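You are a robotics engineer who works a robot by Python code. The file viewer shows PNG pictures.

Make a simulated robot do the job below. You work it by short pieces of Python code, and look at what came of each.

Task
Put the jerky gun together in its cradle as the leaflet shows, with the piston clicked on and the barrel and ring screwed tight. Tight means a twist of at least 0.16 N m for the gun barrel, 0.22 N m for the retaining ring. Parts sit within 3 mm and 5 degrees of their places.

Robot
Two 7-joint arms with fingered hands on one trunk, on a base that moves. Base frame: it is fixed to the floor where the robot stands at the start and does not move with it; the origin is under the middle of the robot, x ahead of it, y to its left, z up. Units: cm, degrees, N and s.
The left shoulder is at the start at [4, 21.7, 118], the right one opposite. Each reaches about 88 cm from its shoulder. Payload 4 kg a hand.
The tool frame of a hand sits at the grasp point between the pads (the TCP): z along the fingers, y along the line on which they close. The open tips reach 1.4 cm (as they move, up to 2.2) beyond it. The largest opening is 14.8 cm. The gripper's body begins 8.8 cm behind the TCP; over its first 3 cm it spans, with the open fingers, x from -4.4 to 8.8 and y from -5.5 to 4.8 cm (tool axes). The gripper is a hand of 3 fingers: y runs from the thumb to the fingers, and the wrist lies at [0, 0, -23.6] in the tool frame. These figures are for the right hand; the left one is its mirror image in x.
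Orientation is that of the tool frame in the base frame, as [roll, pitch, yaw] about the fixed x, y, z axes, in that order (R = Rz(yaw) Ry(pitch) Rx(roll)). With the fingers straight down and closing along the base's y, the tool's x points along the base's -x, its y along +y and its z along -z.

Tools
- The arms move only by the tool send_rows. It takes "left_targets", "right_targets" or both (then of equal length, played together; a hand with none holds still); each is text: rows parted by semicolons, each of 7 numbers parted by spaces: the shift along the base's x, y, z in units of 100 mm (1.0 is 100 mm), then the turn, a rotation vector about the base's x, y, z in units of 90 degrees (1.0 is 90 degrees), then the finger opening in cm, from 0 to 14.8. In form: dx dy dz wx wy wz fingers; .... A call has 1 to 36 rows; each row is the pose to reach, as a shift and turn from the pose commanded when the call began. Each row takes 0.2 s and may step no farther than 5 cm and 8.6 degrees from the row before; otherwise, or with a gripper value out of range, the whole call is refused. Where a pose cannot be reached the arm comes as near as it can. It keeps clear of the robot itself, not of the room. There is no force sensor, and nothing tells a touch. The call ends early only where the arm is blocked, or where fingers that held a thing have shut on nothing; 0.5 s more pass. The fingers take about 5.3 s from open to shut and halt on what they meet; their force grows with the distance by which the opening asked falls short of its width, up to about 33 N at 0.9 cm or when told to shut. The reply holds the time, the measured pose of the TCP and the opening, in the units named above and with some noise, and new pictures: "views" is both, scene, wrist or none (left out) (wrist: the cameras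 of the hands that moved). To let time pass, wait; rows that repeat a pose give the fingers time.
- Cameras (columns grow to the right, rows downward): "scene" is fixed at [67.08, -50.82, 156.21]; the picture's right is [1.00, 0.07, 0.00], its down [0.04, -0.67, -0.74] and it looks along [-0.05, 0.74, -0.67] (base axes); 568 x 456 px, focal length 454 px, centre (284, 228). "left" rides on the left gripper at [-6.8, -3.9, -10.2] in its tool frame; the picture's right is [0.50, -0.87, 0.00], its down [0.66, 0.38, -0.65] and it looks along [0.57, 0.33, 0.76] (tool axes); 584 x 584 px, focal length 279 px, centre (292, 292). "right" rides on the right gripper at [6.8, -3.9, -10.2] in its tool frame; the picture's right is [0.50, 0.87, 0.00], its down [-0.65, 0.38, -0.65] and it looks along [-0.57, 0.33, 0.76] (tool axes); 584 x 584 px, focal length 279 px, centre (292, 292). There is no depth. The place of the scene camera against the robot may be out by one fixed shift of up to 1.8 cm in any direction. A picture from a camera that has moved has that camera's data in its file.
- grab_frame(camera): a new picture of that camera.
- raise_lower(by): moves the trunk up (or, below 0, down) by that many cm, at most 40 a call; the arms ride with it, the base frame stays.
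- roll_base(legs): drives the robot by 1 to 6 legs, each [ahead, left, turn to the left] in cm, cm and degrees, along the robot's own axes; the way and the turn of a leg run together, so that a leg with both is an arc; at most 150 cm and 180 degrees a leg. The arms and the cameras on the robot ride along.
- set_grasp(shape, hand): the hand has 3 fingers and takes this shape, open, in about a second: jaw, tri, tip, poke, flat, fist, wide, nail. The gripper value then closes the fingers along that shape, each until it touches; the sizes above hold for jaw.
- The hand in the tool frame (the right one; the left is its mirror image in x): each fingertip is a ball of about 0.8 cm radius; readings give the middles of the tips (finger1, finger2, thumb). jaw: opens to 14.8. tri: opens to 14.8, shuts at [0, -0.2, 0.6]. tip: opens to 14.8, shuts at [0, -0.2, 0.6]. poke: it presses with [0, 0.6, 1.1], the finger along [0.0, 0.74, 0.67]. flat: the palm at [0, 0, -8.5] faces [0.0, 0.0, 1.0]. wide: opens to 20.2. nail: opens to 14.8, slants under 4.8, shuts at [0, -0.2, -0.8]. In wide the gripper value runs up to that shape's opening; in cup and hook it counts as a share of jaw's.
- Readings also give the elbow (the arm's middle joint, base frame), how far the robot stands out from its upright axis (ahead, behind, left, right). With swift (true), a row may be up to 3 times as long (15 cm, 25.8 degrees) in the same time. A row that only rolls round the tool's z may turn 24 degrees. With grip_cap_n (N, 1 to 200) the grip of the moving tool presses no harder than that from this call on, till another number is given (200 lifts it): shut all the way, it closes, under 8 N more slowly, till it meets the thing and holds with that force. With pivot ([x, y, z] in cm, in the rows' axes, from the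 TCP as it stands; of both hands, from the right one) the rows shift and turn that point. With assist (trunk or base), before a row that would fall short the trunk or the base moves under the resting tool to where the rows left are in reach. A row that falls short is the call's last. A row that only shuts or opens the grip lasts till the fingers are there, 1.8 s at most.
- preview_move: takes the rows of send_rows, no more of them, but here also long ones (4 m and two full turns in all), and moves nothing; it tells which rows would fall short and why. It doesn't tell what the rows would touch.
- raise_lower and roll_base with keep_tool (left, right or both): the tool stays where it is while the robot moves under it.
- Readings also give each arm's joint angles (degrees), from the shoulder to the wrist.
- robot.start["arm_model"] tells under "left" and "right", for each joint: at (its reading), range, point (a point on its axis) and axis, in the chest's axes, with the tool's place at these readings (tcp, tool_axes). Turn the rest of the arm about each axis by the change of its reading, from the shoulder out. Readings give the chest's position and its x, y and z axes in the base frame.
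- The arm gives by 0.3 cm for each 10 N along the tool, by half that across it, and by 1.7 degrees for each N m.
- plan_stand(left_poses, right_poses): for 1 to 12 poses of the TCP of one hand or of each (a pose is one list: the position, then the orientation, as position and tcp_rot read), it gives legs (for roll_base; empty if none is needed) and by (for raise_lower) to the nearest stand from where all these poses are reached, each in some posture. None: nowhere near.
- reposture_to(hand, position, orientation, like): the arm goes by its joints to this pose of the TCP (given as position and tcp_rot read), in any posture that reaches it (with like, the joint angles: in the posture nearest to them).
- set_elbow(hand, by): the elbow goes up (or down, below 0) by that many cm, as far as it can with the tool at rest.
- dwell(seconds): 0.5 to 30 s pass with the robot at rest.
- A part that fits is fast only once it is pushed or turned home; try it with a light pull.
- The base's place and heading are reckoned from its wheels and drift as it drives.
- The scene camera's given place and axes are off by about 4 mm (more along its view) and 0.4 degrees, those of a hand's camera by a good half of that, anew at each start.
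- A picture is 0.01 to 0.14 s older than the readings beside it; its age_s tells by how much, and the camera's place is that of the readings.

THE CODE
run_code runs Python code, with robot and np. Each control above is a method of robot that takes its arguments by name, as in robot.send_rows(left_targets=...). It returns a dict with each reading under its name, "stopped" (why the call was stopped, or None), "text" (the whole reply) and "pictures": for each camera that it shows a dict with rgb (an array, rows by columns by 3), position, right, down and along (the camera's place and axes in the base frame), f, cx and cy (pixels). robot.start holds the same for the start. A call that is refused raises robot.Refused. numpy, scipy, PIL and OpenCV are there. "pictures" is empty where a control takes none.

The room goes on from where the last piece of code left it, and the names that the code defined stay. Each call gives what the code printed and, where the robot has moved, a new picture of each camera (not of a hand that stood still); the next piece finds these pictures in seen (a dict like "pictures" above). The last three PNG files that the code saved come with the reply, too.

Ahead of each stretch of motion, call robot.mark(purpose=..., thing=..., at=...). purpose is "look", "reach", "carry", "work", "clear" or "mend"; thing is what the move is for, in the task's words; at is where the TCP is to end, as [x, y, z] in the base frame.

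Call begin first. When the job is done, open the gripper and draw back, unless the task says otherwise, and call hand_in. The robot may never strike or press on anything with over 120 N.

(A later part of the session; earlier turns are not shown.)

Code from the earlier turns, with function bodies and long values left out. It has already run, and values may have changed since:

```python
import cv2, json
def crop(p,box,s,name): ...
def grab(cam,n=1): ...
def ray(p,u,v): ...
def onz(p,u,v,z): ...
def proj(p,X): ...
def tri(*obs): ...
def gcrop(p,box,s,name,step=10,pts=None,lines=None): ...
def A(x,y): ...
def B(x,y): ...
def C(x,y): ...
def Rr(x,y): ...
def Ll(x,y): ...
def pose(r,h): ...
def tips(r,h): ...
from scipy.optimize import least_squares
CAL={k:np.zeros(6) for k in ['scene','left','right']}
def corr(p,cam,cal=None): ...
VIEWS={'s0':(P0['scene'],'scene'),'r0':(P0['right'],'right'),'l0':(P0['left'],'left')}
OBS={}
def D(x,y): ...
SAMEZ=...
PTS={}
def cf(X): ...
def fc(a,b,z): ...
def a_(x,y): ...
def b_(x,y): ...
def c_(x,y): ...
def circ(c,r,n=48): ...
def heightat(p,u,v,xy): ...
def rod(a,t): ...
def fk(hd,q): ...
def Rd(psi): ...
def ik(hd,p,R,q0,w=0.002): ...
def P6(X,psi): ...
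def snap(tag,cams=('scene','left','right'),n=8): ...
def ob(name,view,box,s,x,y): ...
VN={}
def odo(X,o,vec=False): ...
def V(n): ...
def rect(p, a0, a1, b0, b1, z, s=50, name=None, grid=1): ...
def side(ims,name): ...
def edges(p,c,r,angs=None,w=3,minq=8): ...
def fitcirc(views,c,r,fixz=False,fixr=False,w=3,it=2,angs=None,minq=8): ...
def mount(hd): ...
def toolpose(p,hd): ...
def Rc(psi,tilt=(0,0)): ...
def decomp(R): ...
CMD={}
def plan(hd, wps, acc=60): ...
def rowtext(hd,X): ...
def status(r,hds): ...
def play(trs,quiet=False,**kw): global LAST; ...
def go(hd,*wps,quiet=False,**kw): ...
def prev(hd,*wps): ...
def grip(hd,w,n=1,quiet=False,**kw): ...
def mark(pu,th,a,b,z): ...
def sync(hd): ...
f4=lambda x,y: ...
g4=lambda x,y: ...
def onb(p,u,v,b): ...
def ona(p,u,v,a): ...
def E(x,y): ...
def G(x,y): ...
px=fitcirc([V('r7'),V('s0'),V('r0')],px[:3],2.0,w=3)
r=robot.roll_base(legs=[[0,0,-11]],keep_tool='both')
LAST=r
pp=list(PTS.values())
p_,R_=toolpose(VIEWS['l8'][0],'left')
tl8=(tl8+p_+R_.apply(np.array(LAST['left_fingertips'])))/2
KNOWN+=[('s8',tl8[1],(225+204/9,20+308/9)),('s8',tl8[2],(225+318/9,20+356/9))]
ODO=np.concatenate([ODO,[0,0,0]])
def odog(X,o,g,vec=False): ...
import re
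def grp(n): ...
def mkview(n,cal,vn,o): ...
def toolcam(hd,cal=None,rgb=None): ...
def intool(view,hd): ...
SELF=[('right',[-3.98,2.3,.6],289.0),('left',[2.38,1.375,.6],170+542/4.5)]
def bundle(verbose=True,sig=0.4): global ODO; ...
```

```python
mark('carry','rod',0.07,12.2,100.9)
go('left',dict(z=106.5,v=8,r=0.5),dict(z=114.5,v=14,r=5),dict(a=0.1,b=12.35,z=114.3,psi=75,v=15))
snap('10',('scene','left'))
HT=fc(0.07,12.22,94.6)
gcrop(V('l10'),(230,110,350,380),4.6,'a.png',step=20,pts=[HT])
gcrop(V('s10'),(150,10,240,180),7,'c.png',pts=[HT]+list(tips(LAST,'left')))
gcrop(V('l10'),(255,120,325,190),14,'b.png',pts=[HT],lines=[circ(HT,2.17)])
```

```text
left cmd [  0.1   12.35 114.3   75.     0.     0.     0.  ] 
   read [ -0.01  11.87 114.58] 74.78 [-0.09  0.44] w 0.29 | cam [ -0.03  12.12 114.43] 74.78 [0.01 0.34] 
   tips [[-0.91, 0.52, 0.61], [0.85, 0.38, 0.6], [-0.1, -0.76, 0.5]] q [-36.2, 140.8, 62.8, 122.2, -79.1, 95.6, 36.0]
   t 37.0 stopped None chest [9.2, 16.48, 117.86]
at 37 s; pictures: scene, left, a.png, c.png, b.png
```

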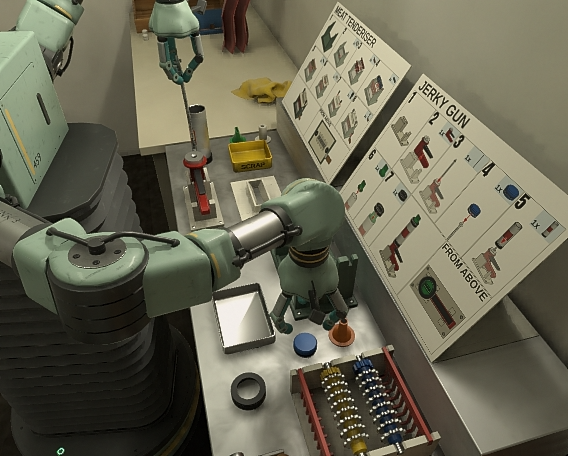

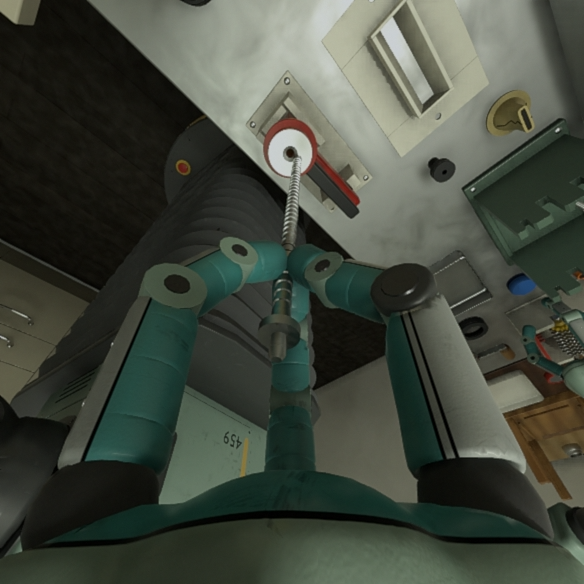

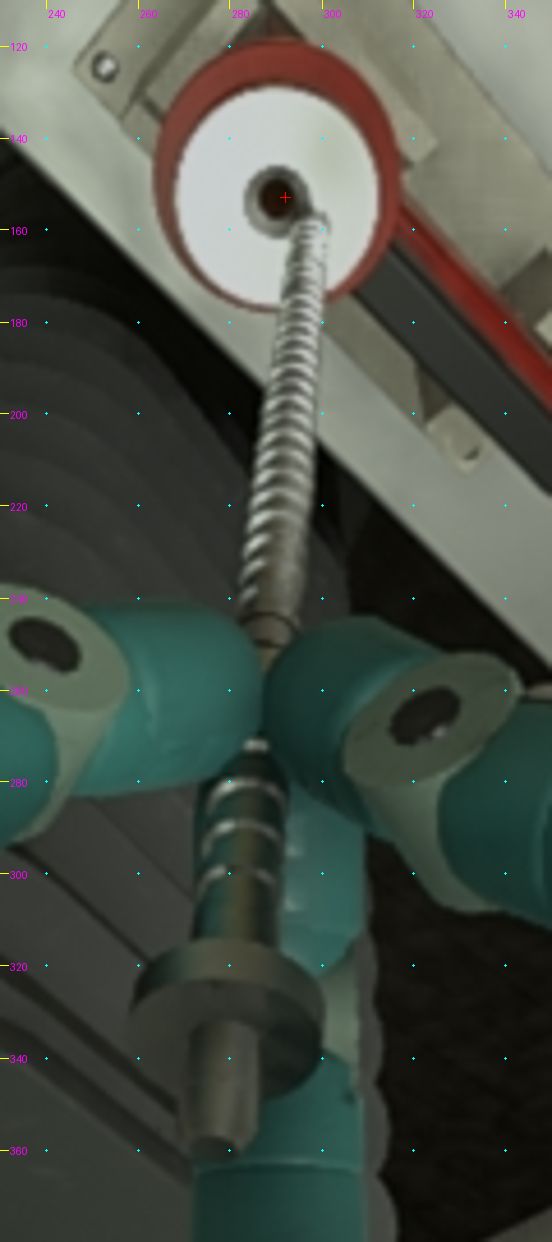

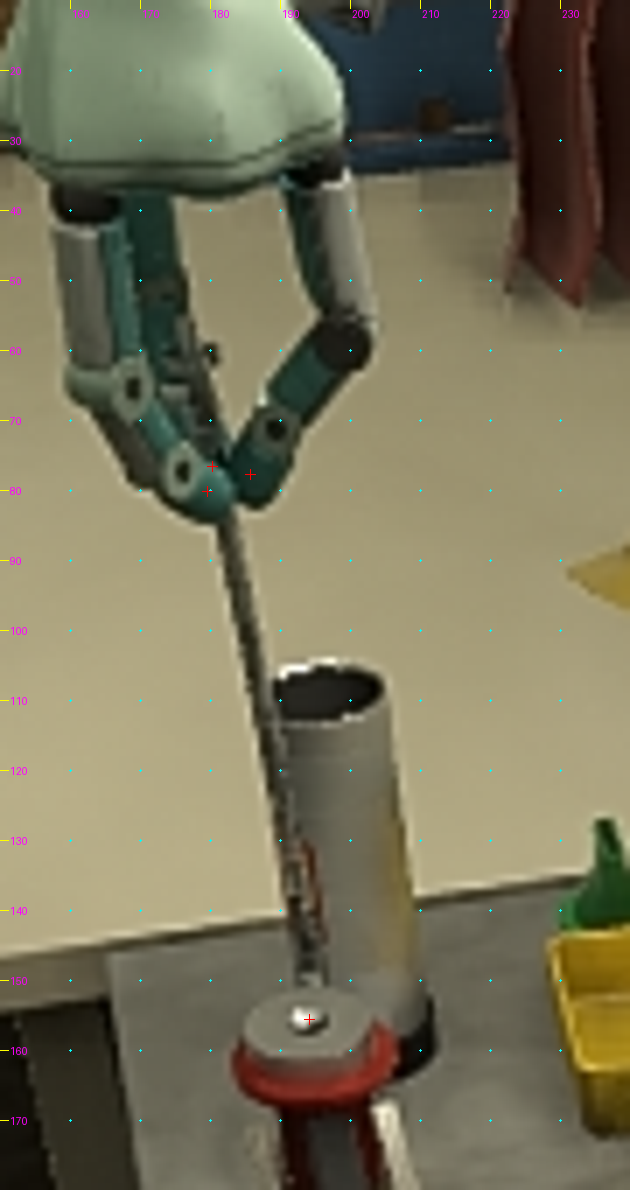

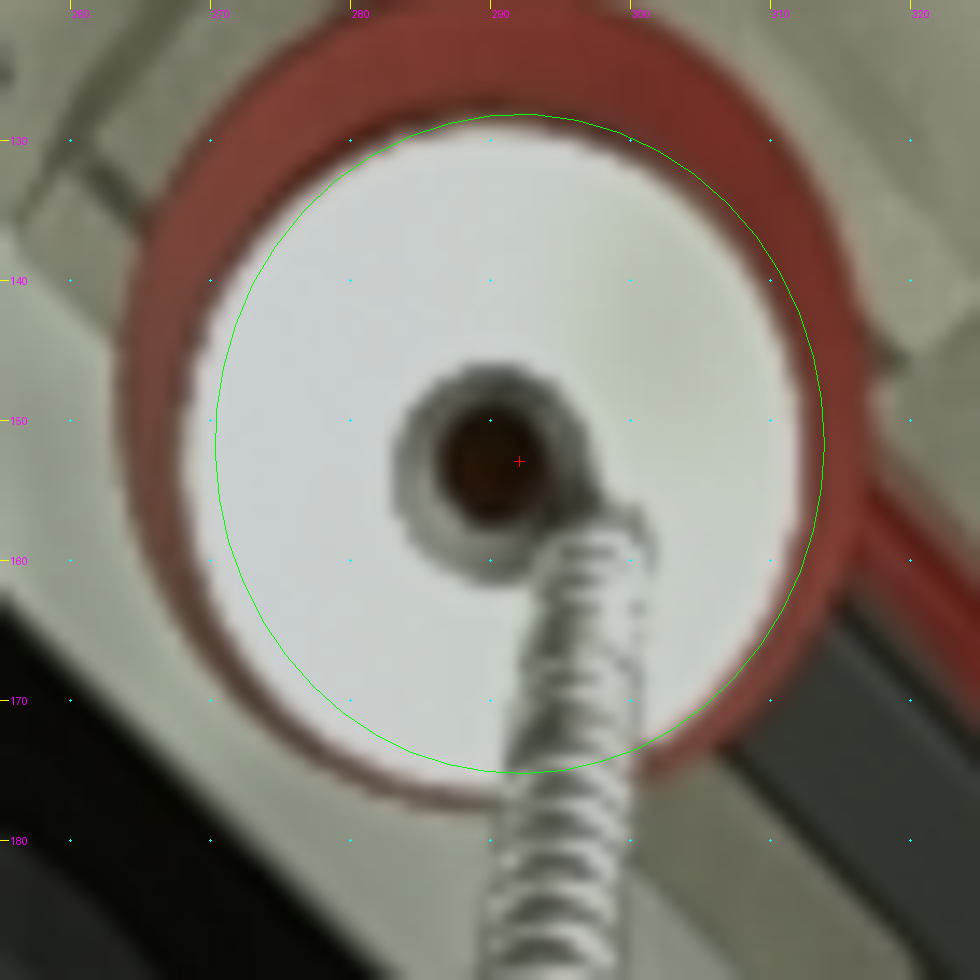

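```python
def plane(p,uv1,uv2):
    o,d1=ray(p,*uv1);_,d2=ray(p,*uv2); n=np.cross(d1,d2); return o,n/np.linalg.norm(n)
def onpl(p,uv,pl):
    o,d=ray(p,*uv); return o+d*((pl[0]-o)@pl[1])/(d@pl[1])
l,s=V('l10'),V('s10')
h10=fitcirc([l],HT,2.17,fixz=True,w=3); fitcirc([V('s8')],HT,2.17,fixz=True,w=1.5)
dif=np.abs(s['rgb'].astype(int)-V('s8')['rgb']).astype(np.uint8); d_=dict(s); d_['rgb']=np.clip(dif.astype(int)*3,0,255).astype(np.uint8)
gcrop(d_,(170,50,215,165),11,'a.png')
pl_=plane(s,(182.6,85.7),(194.3,149.3))
for uv in [(297.7,160.6),(288.5,247),(279.3,335),(276.5,358)]: print(cf(onpl(l,uv,pl_)))
print(cf(onz(l,297.7,160.6,96.3)),cf(onz(l,279.3,335,117.75)),cf(onz(l,276.5,358,118.73)))
l9=V('l9'); print(cf(onz(l9,200+318/3.8,110+852/3.8,104)),cf(onz(l9,200+316/3.8,110+940/3.8,104.98)))
gcrop(l,(250,300,310,370),12,'b.png')
```

```text
circle [40.86 39.12 94.6   2.2 ] cf [-0.14 12.28 94.6 ] n [59] med 0.06
circle [41.06 38.9  94.6   2.18] cf [-0.02 12.01 94.6 ] n [60] med 0.16
[ 0.28 11.67 96.29]
[ -0.12  12.19 111.88]
[ -0.28  12.39 118.  ]
[ -0.31  12.44 119.03]
[ 0.29 11.67 96.3 ] [ -0.5   12.2  117.75] [ -0.63  12.17 118.73]
[ 21.84  34.94 104.  ] [ 21.73  34.99 104.98]
at 37 s; pictures: a.png, b.png
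```

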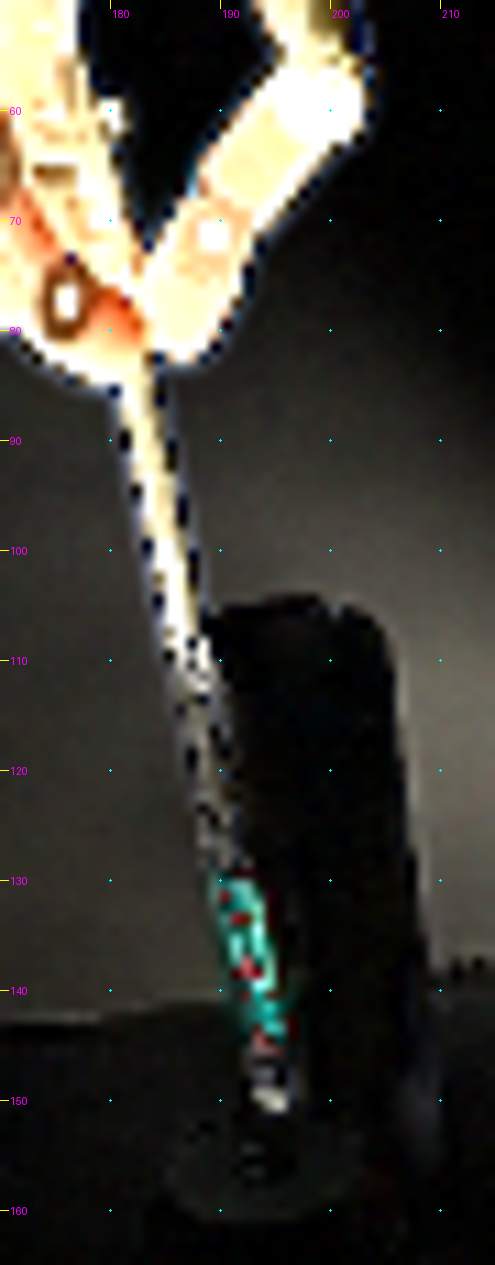

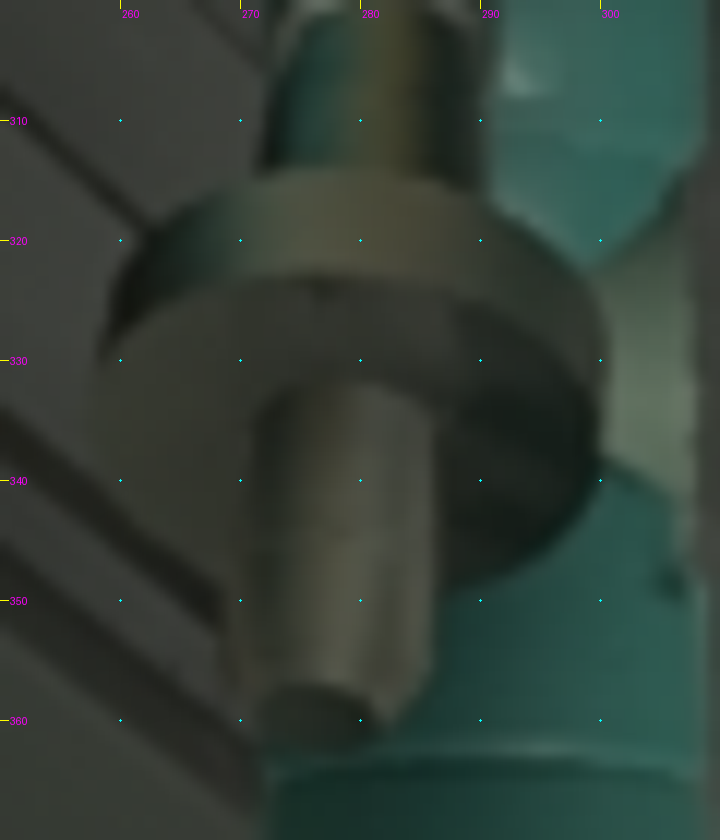

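```python
go('left',dict(da=.06,db=.02,dz=-1.1,ta=1.87,tb=1.5,v=3,om=6))
snap('11',('scene','left'))
l=V('l11'); h11=fitcirc([l],HT,2.17,fixz=True,w=3)
gcrop(l,(255,120,325,190),14,'b.png',lines=[circ(h11[:3]+[0,0,.6],.4)])
gcrop(V('s11'),(150,10,240,180),7,'c.png')
```

```text
left cmd [  0.16  12.37 113.2   75.     1.87   1.5    0.  ] 
   read [  0.04  12.14 113.5 ] 74.9 [1.78 1.59] w 0.29 | cam [  0.1   12.28 113.37] 74.79 [1.86 1.51] 
   tips [[-0.91, 0.52, 0.61], [0.85, 0.38, 0.6], [-0.1, -0.76, 0.5]] q [-37.3, 141.9, 61.7, 122.2, -79.4, 95.5, 36.1]
   t 38.2 stopped None chest [9.2, 16.48, 117.86]
circle [40.91 39.22 94.6   2.2 ] cf [-0.06 12.35 94.6 ] n [59] med 0.08
at 38 s; pictures: scene, left, b.png, c.png
```

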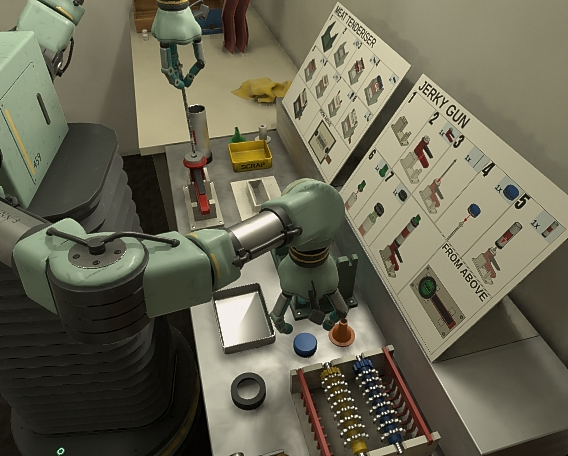

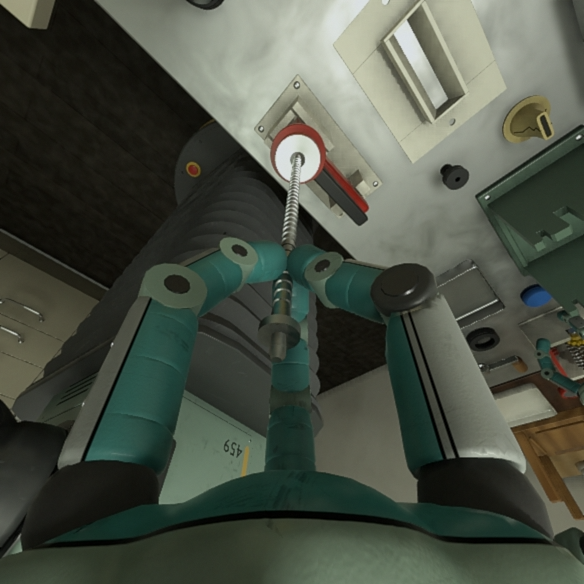

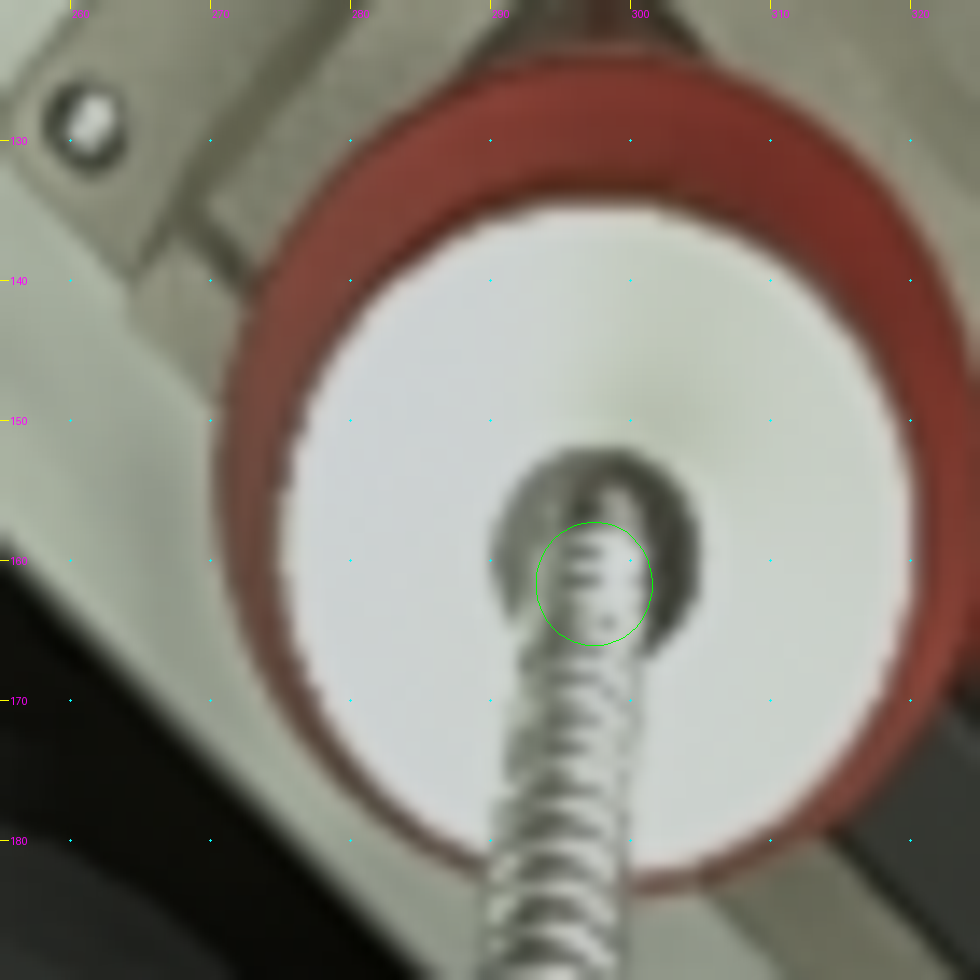

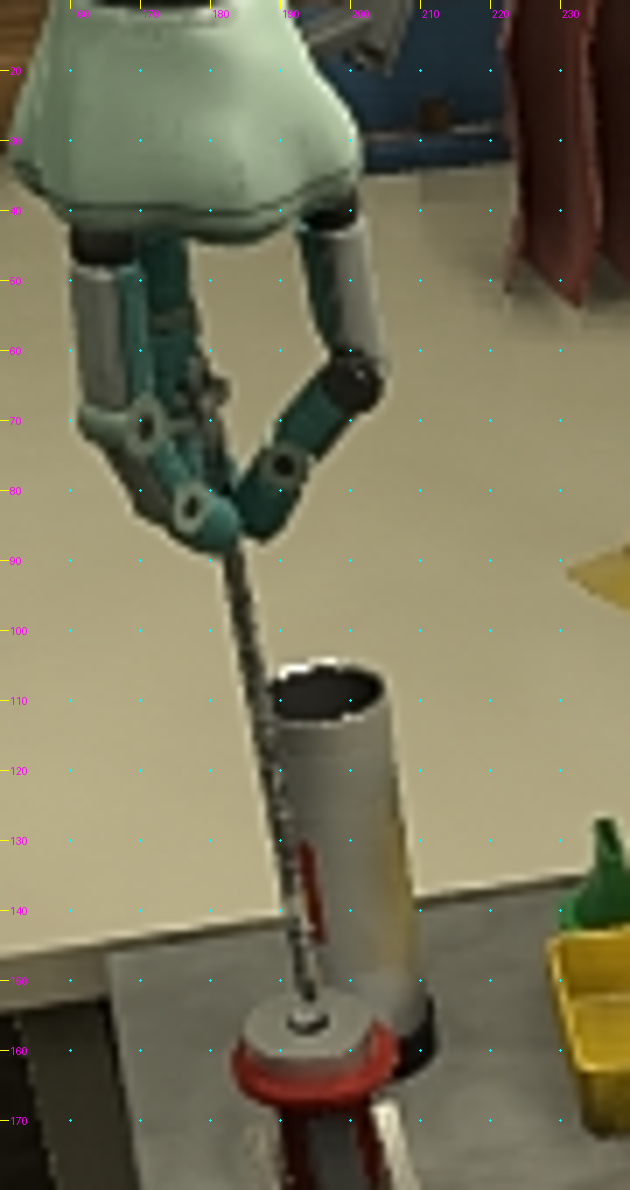

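```python
def shift(p,q,box):
    t=p['rgb'][box[1]:box[3],box[0]:box[2]]; m=25
    im=q['rgb'][box[1]-m:box[3]+m,box[0]-m:box[2]+m]
    res=cv2.matchTemplate(im,t,cv2.TM_CCOEFF_NORMED); _,mx,_,loc=cv2.minMaxLoc(res); return loc[0]-m,loc[1]-m,round(mx,2)
go('left',dict(z=111.5,v=3),dict(z=109.5,v=5))
snap('12',('scene','left'),4); print(shift(V('l11'),V('l12'),(256,312,302,364)))
side([crop(V(n),(230,110,350,400),4,'t.png') for n in('l11','l12')],'a.png')
```

```text
left cmd [  0.16  12.37 109.5   75.     1.87   1.5    0.  ] 
   read [  0.16  12.11 109.68] 74.9 [1.78 1.59] w 0.29 | cam [  0.07  12.34 109.47] 74.81 [1.78 1.64] 
   tips [[-0.91, 0.52, 0.61], [0.85, 0.38, 0.6], [-0.1, -0.76, 0.5]] q [-41.6, 141.4, 60.9, 126.0, -82.7, 90.4, 41.6]
   t 40.0 stopped None chest [9.22, 16.48, 117.87]
(0, -2, 0.89)
at 40 s; pictures: scene, left, t.png, a.png
```

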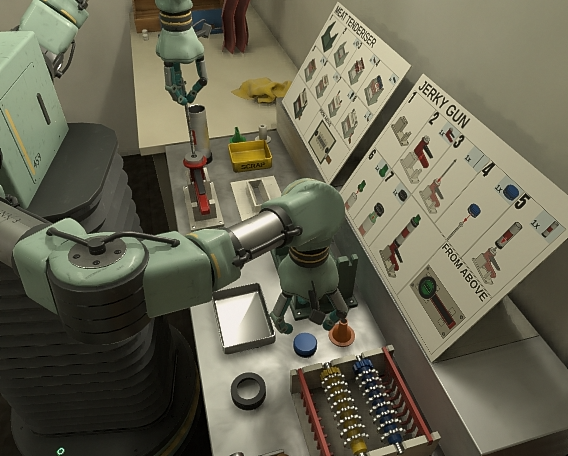

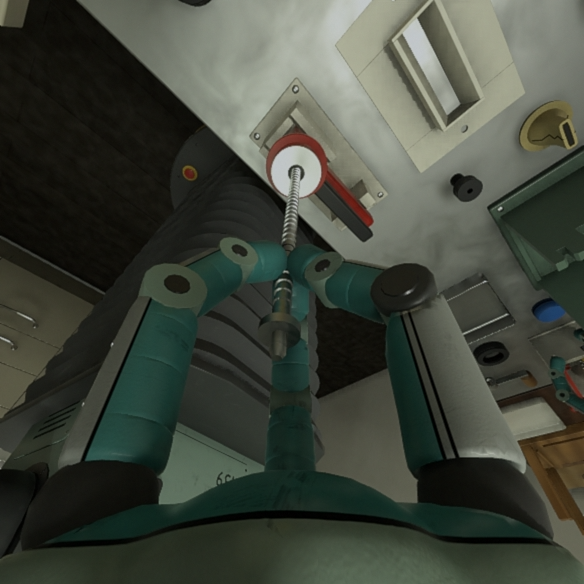

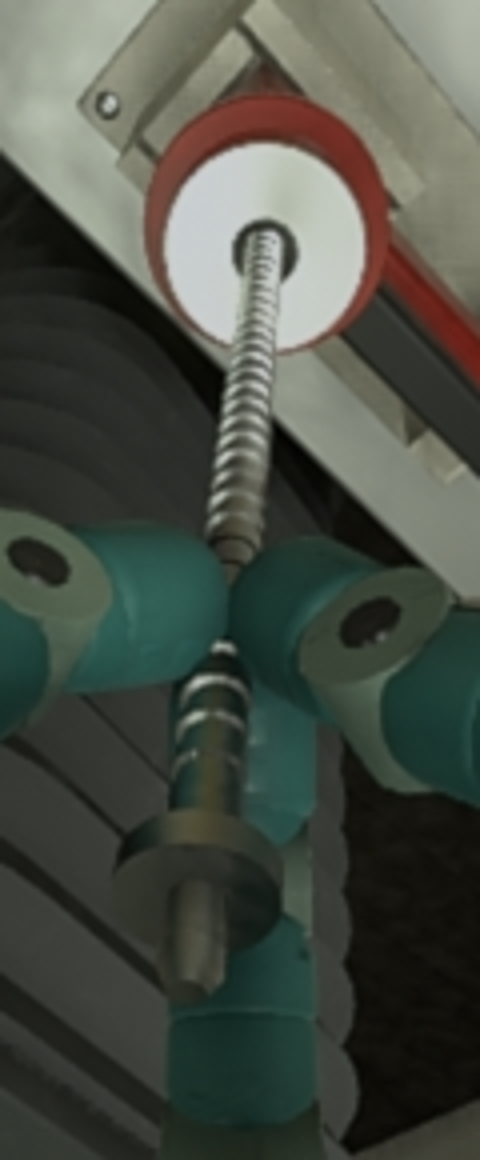

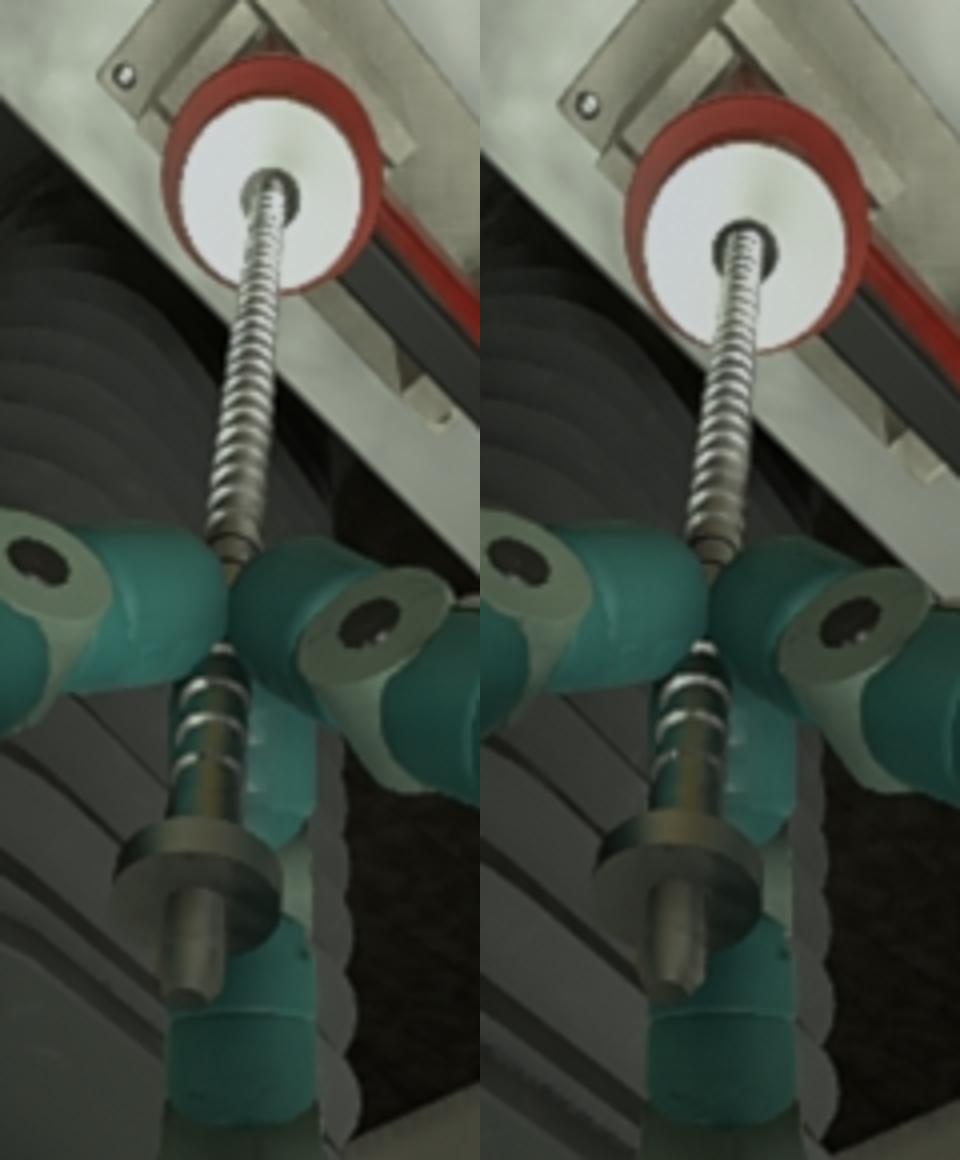

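```python
go('left',dict(z=103,db=-.05,v=6),dict(z=100.75,v=3))
snap('13',('scene','left'),4); print(shift(V('l12'),V('l13'),(256,312,302,364)))
side([crop(V(n),(230,110,350,400),4,'a.png') for n in('l12','l13')],'a.png')
```

```text
left cmd [  0.16  12.32 100.75  75.     1.87   1.5    0.  ] 
   read [  0.25  11.93 101.18] 74.9 [1.71 1.71] w 0.23 | cam [  0.15  12.06 100.93] 74.88 [1.76 1.55] 
   tips [[-0.91, 0.52, 0.61], [0.77, 0.47, 0.47], [-0.1, -0.76, 0.5]] q [-51.6, 142.3, 56.4, 131.9, -92.6, 79.2, 53.9]
   t 42.2 stopped None chest [9.24, 16.48, 117.88]
(1, 2, 0.88)
at 42 s; pictures: scene, left, a.png
```

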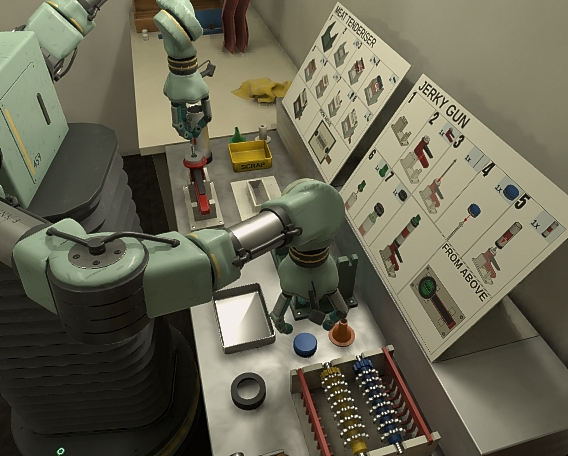

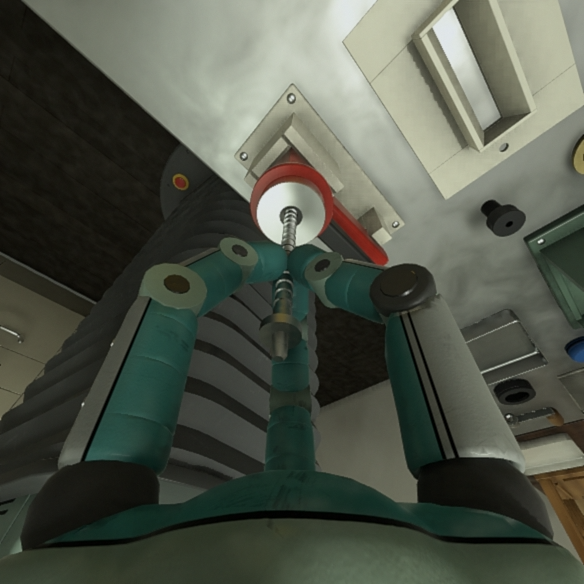

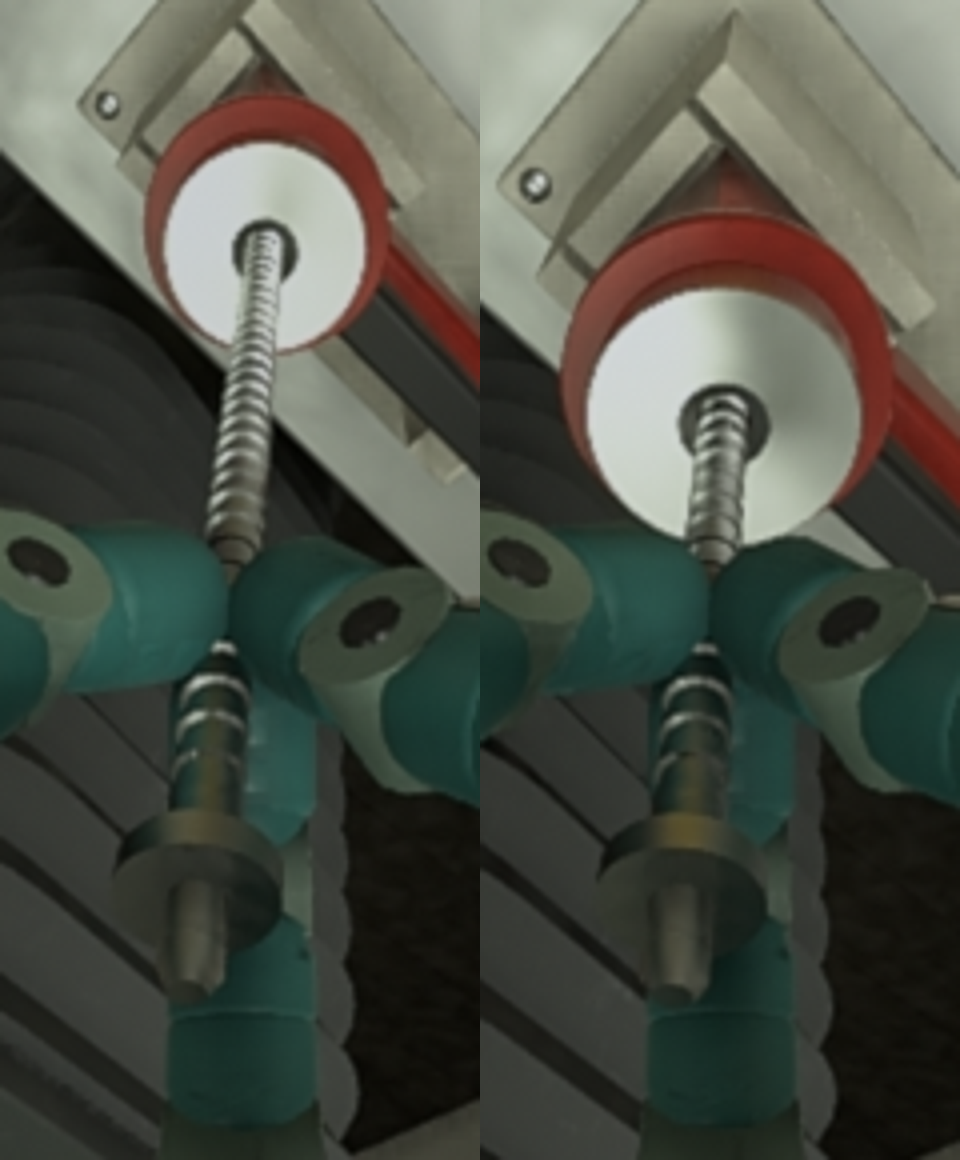

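```python
mark('clear','rod',5,37,109)
grip('left',3.6,quiet=True)
snap('14',('left',),4); print(shift(V('l13'),V('l14'),(256,312,302,364)))
go('left',dict(z=109.5,w=6,ta=0,tb=0,psi=85,v=12,r=1.5),dict(a=5,b=37,z=109,psi=137,w=7.4,v=18))
snap('15')
side([crop(V(n),(230,110,350,400),4,'a.png') for n in('l13','l14')],'a.png')
gcrop(V('s15'),(165,90,225,220),9,'c.png',pts=[fc(0,12.25,105.2),fc(0,12.25,104.2)])
p15=fitcirc([V('r15')],px[:3],2.0,fixr=True,w=3)
gcrop(V('r15'),(240,150,335,245),10,'b.png',lines=[circ(p15[:3],2.0),circ([*p15[:2],82.2],2.1)])
```

```text
(1, 3, 0.84)
left cmd [  5.   37.  109.  137.    0.    0.    7.4] 
   read [  5.03  36.68 109.29] 137.28 [-0.08  0.35] w 7.36 | cam [  4.96  36.76 109.16] 137.07 [-0.04  0.36] 
   tips [[-3.84, 2.14, 0.52], [3.75, 2.14, 0.6], [0.03, -4.47, 0.61]] q [-17.9, 109.0, 32.3, 114.6, -106.3, 115.5, 53.1]
   t 47.6 stopped None chest [9.19, 16.56, 117.99]
circle [69.32 -4.09 83.96  2.  ] cf [ 12.51 -37.89  83.96] n [55] med 0.18
at 48 s; pictures: scene, left, a.png, c.png, b.png
```

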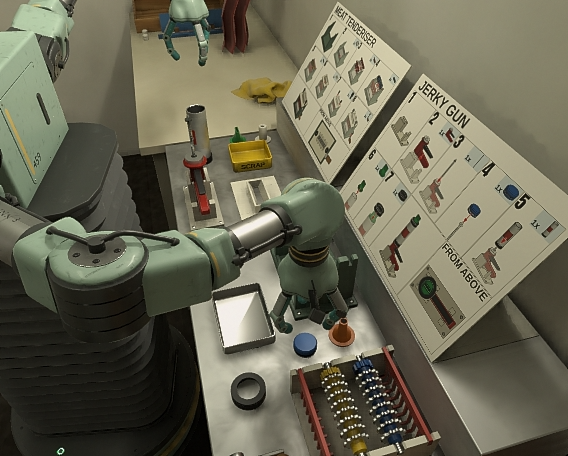

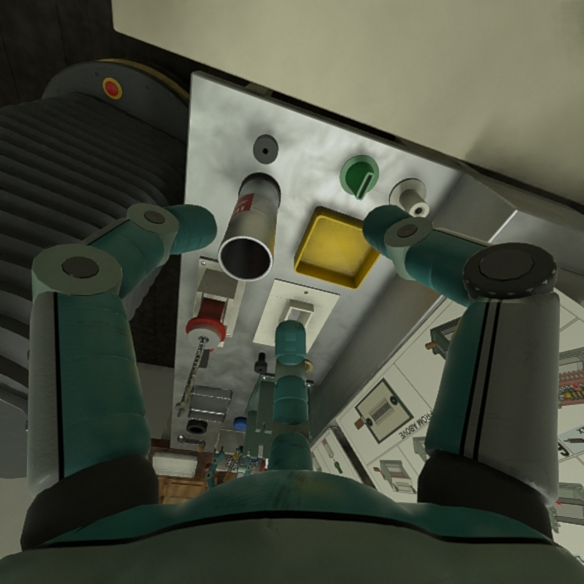

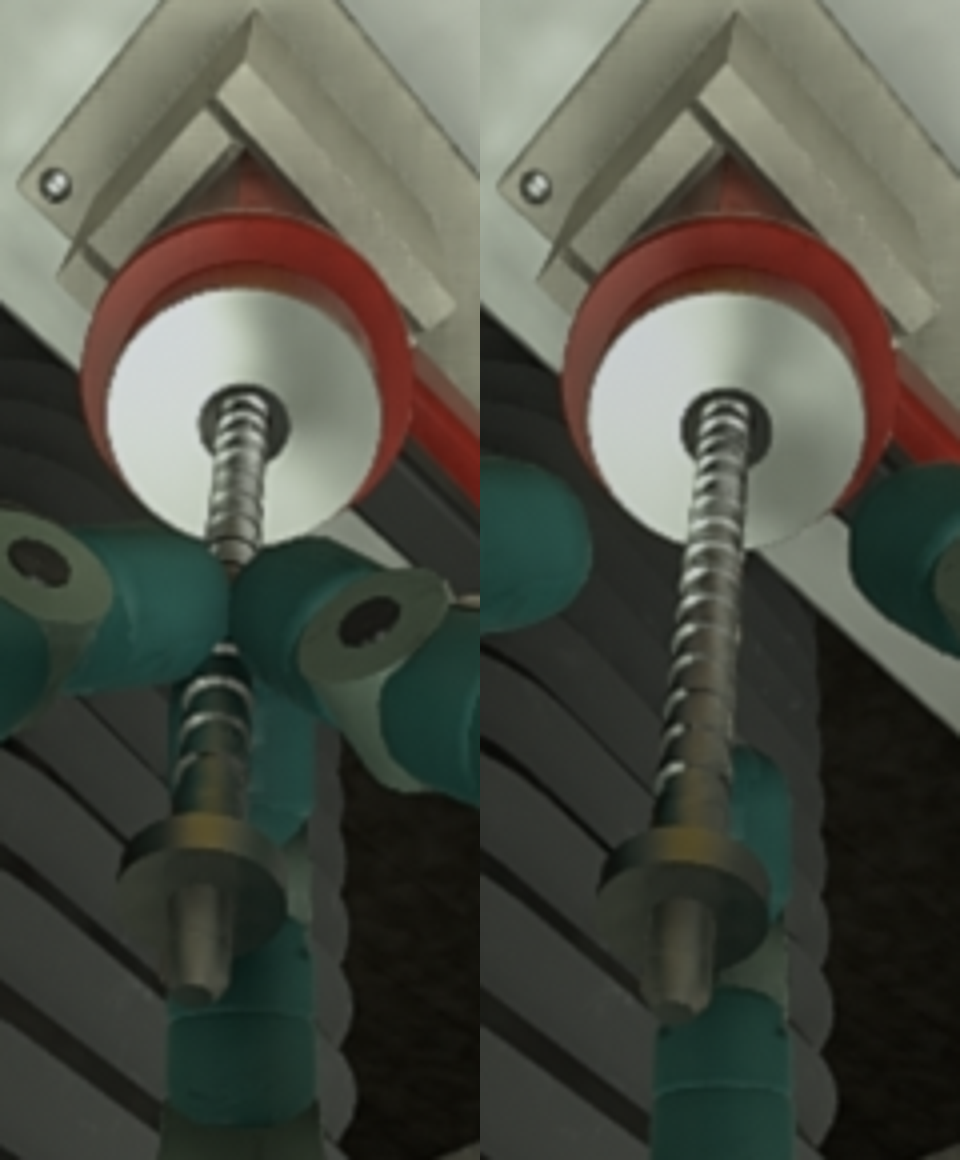

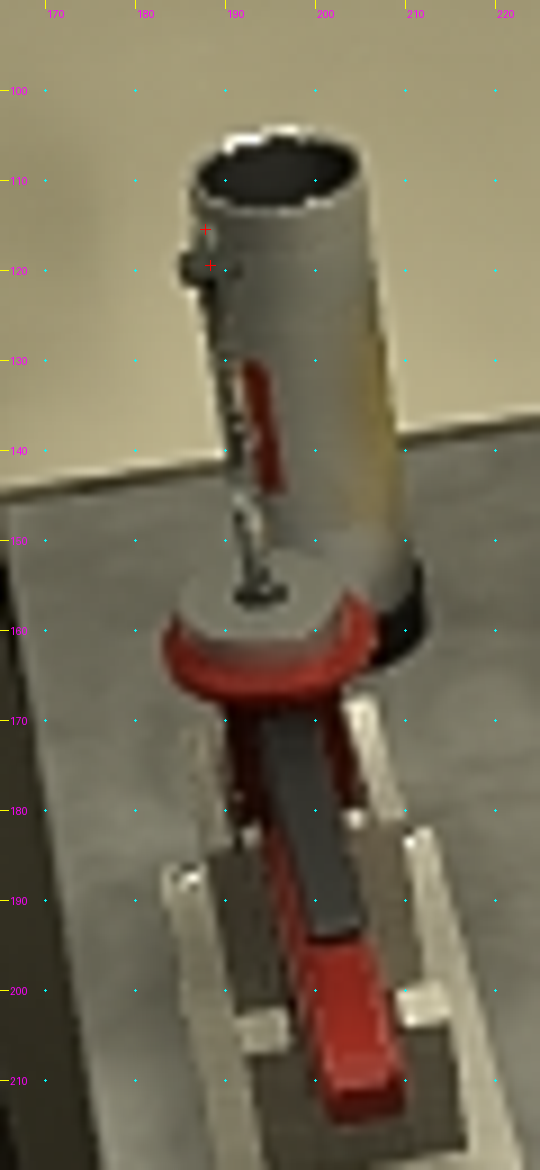

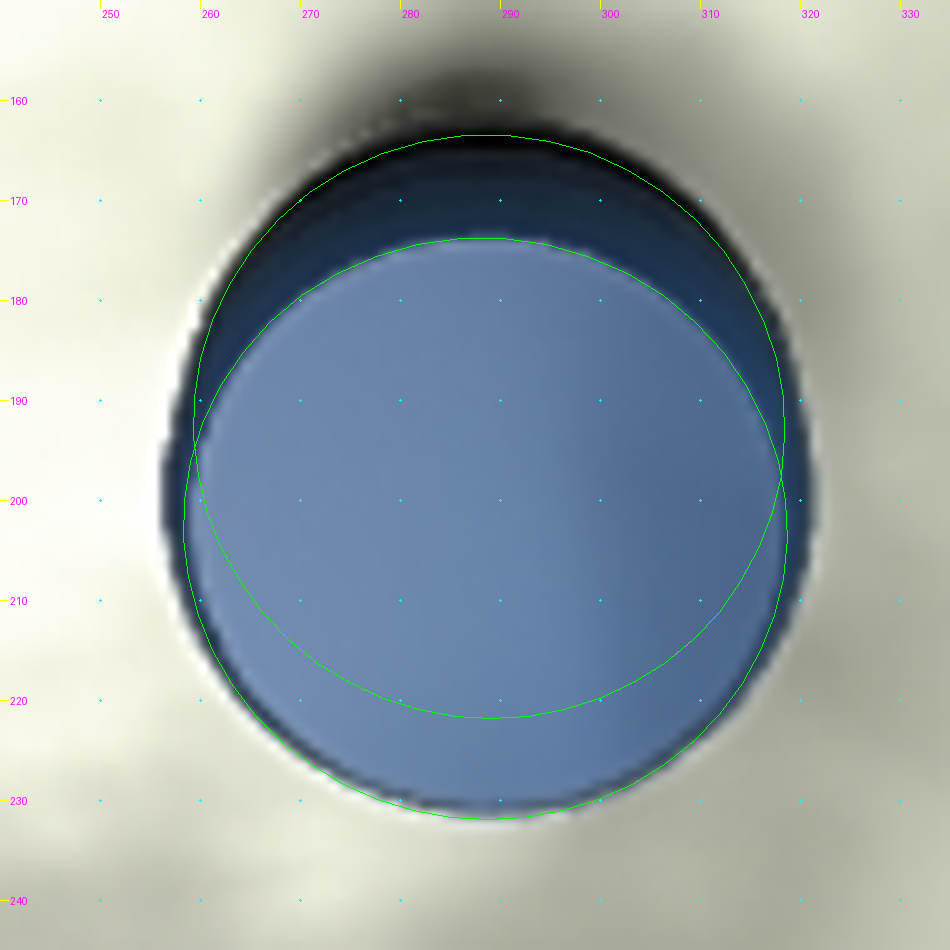

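```python
sync('right'); print(CMD['right'])
mark('reach','piston',12.5,-37.88,83.85)
go('right',dict(a=12.51,b=-37.88,z=87,psi=50,ta=0,tb=0,w=5.8,v=10,r=1),dict(z=83.85,w=5.4,v=6))
snap('16',('right',),4); p16=fitcirc([V('r16')],p15[:3],1.97,fixr=True,w=4)
grip('right',0,grip_cap_n=28)
snap('17',('right','scene'),4); p17=fitcirc([V('r17')],p16[:3],1.97,fixr=True,w=4)
gcrop(V('r17'),(190,190,390,350),5.5,'b.png',lines=[circ(p17[:3],1.97),circ([*p17[:2],82.2],2.17)])
```

```text
[ 12.38 -37.85  91.93  50.07  -0.04  -0.42   6.  ]
right cmd [ 12.51 -37.88  83.85  50.     0.     0.     5.4 ] 
   read [ 12.5  -37.84  83.96] 50.18 [ 0.09 -0.2 ] w 5.37 | cam [ 12.63 -37.81  83.86] 50.18 [-0.02 -0.06] 
   tips [[2.94, 1.8, 0.62], [-3.16, 1.74, 0.58], [0.06, -3.5, 0.64]] q [85.1, 40.7, -101.1, 78.2, -117.2, 89.3, 40.7]
   t 49.3 stopped None chest [9.2, 16.56, 117.99]
circle [69.33 -4.06 83.82  1.97] cf [ 12.53 -37.87  83.82] n [55] med 0.15
right cmd [ 12.51 -37.88  83.85  50.     0.     0.     0.  ] 
   read [ 12.47 -37.84  83.93] 50.18 [ 0.09 -0.2 ] w 3.71 | cam [ 12.61 -37.82  83.83] 50.17 [-0.03 -0.06] 
   tips [[2.54, 1.53, 0.67], [-2.32, 1.3, 0.5], [0.06, -2.42, 0.59]] q [85.1, 40.7, -101.1, 78.3, -117.3, 89.3, 40.8]
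   t 50.8 stopped None chest [9.19, 16.56, 117.99]
circle [69.1  -3.99 83.9   1.97] cf [ 12.34 -37.73  83.9 ] n [47] med 0.28
at 51 s; pictures: scene, right, b.png
```

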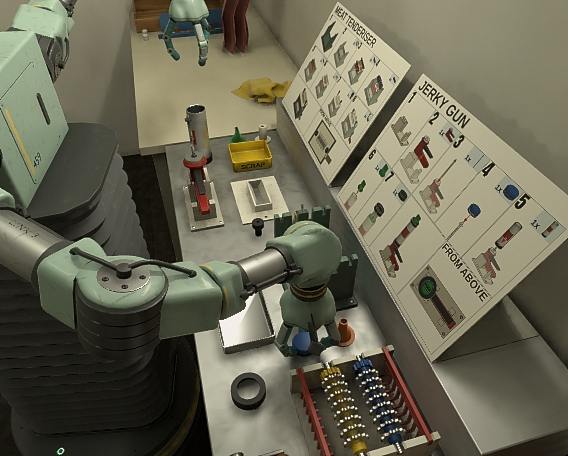

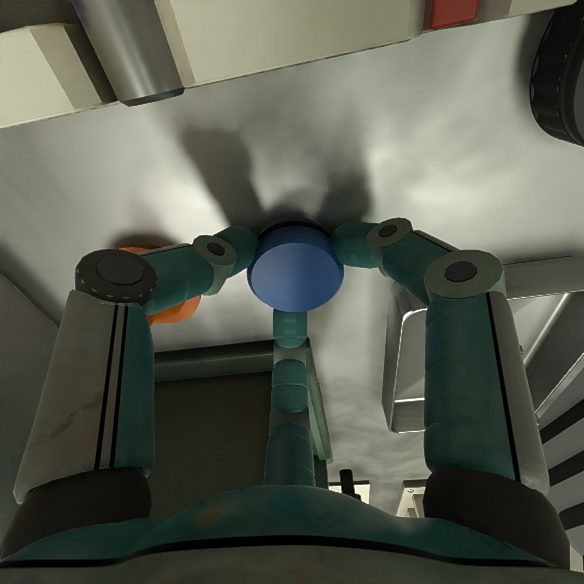

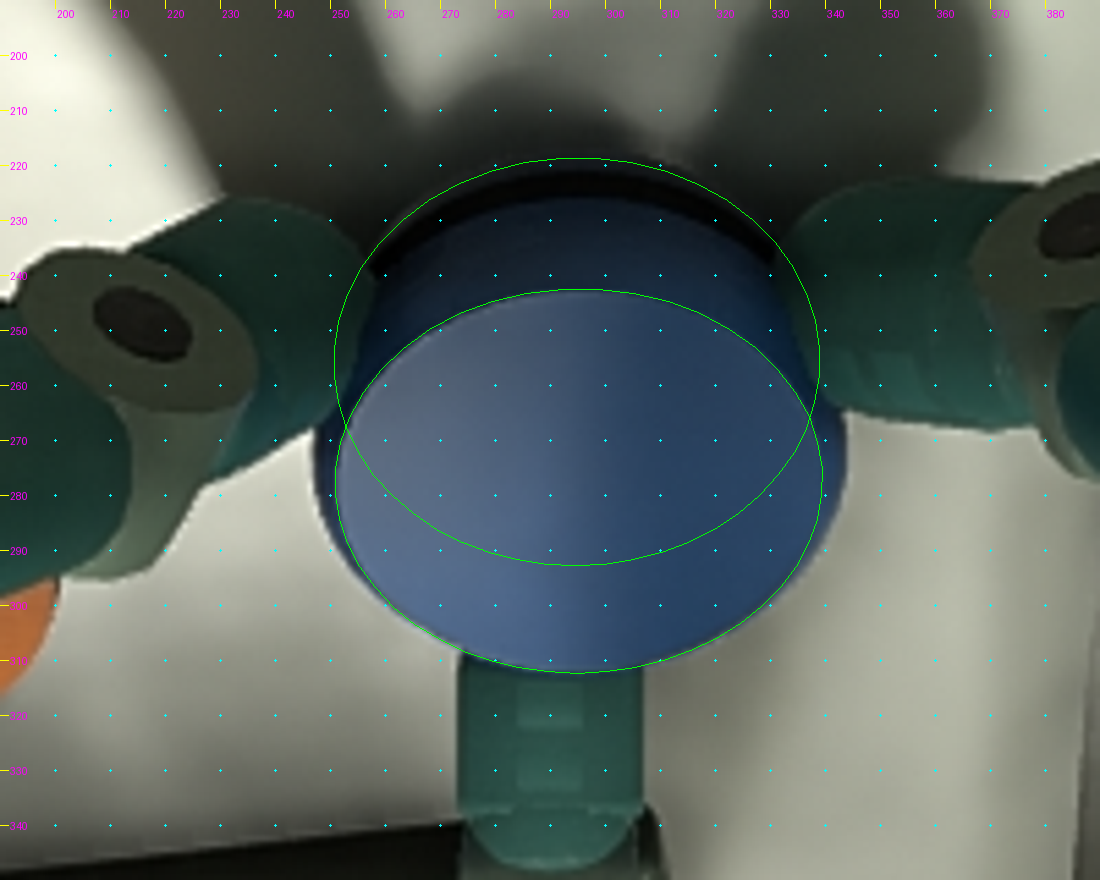

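```python
def rot2(v,deg): t=np.radians(deg); return np.array([v[0]*np.cos(t)-v[1]*np.sin(t),v[0]*np.sin(t)+v[1]*np.cos(t)])
off=rot2([-.27,.09],100); tgt=np.array([0,12.22])-off; print(tgt)
W=[dict(z=101,v=14,r=4),dict(a=3,b=-5,z=112.5,psi=115,v=20,r=8),dict(a=tgt[0],b=tgt[1],z=112.3,psi=150,v=18)]
X=plan('right',W); t=robot.preview_move(right_targets=rowtext('right',X))['text']; print(len(X),t)
assert t.startswith('every row')
mark('carry','piston',tgt[0],tgt[1],106)
go('right',*W)
snap('18')
gcrop(V('r18'),(230,140,360,320),6.5,'a.png',pts=[fc(0,12.22,105.2),fc(0,12.22,104.2),fc(0,12.22,94.6)])
gcrop(V('l18'),(140,310,240,490),6.5,'b.png',pts=[fc(0,12.22,105.2),fc(0,12.22,104.2),fc(0,12.22,94.6)])
```

```text
[ 0.04 12.5 ]
22 every row is in reach
right fingertips at the last pose, as now bent (base frame): [[43.0, 37.5, 111.7], [38.3, 38.6, 111.8], [41.3, 41.8, 111.7]]
right cmd [  0.04  12.5  112.3  150.     0.     0.     0.  ] 
   read [ -0.03  12.61 112.36] 150.08 [0.24 0.21] w 3.72 | cam [  0.16  12.53 112.41] 150.08 [ 0.2  -0.05] 
   tips [[2.54, 1.53, 0.67], [-2.22, 1.38, 0.5], [0.06, -2.42, 0.59]] q [118.5, -13.5, -87.5, 81.1, -97.2, 109.2, -10.8]
   t 55.8 stopped None chest [9.12, 16.78, 117.81]
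at 56 s; pictures: scene, right, a.png, b.png
```

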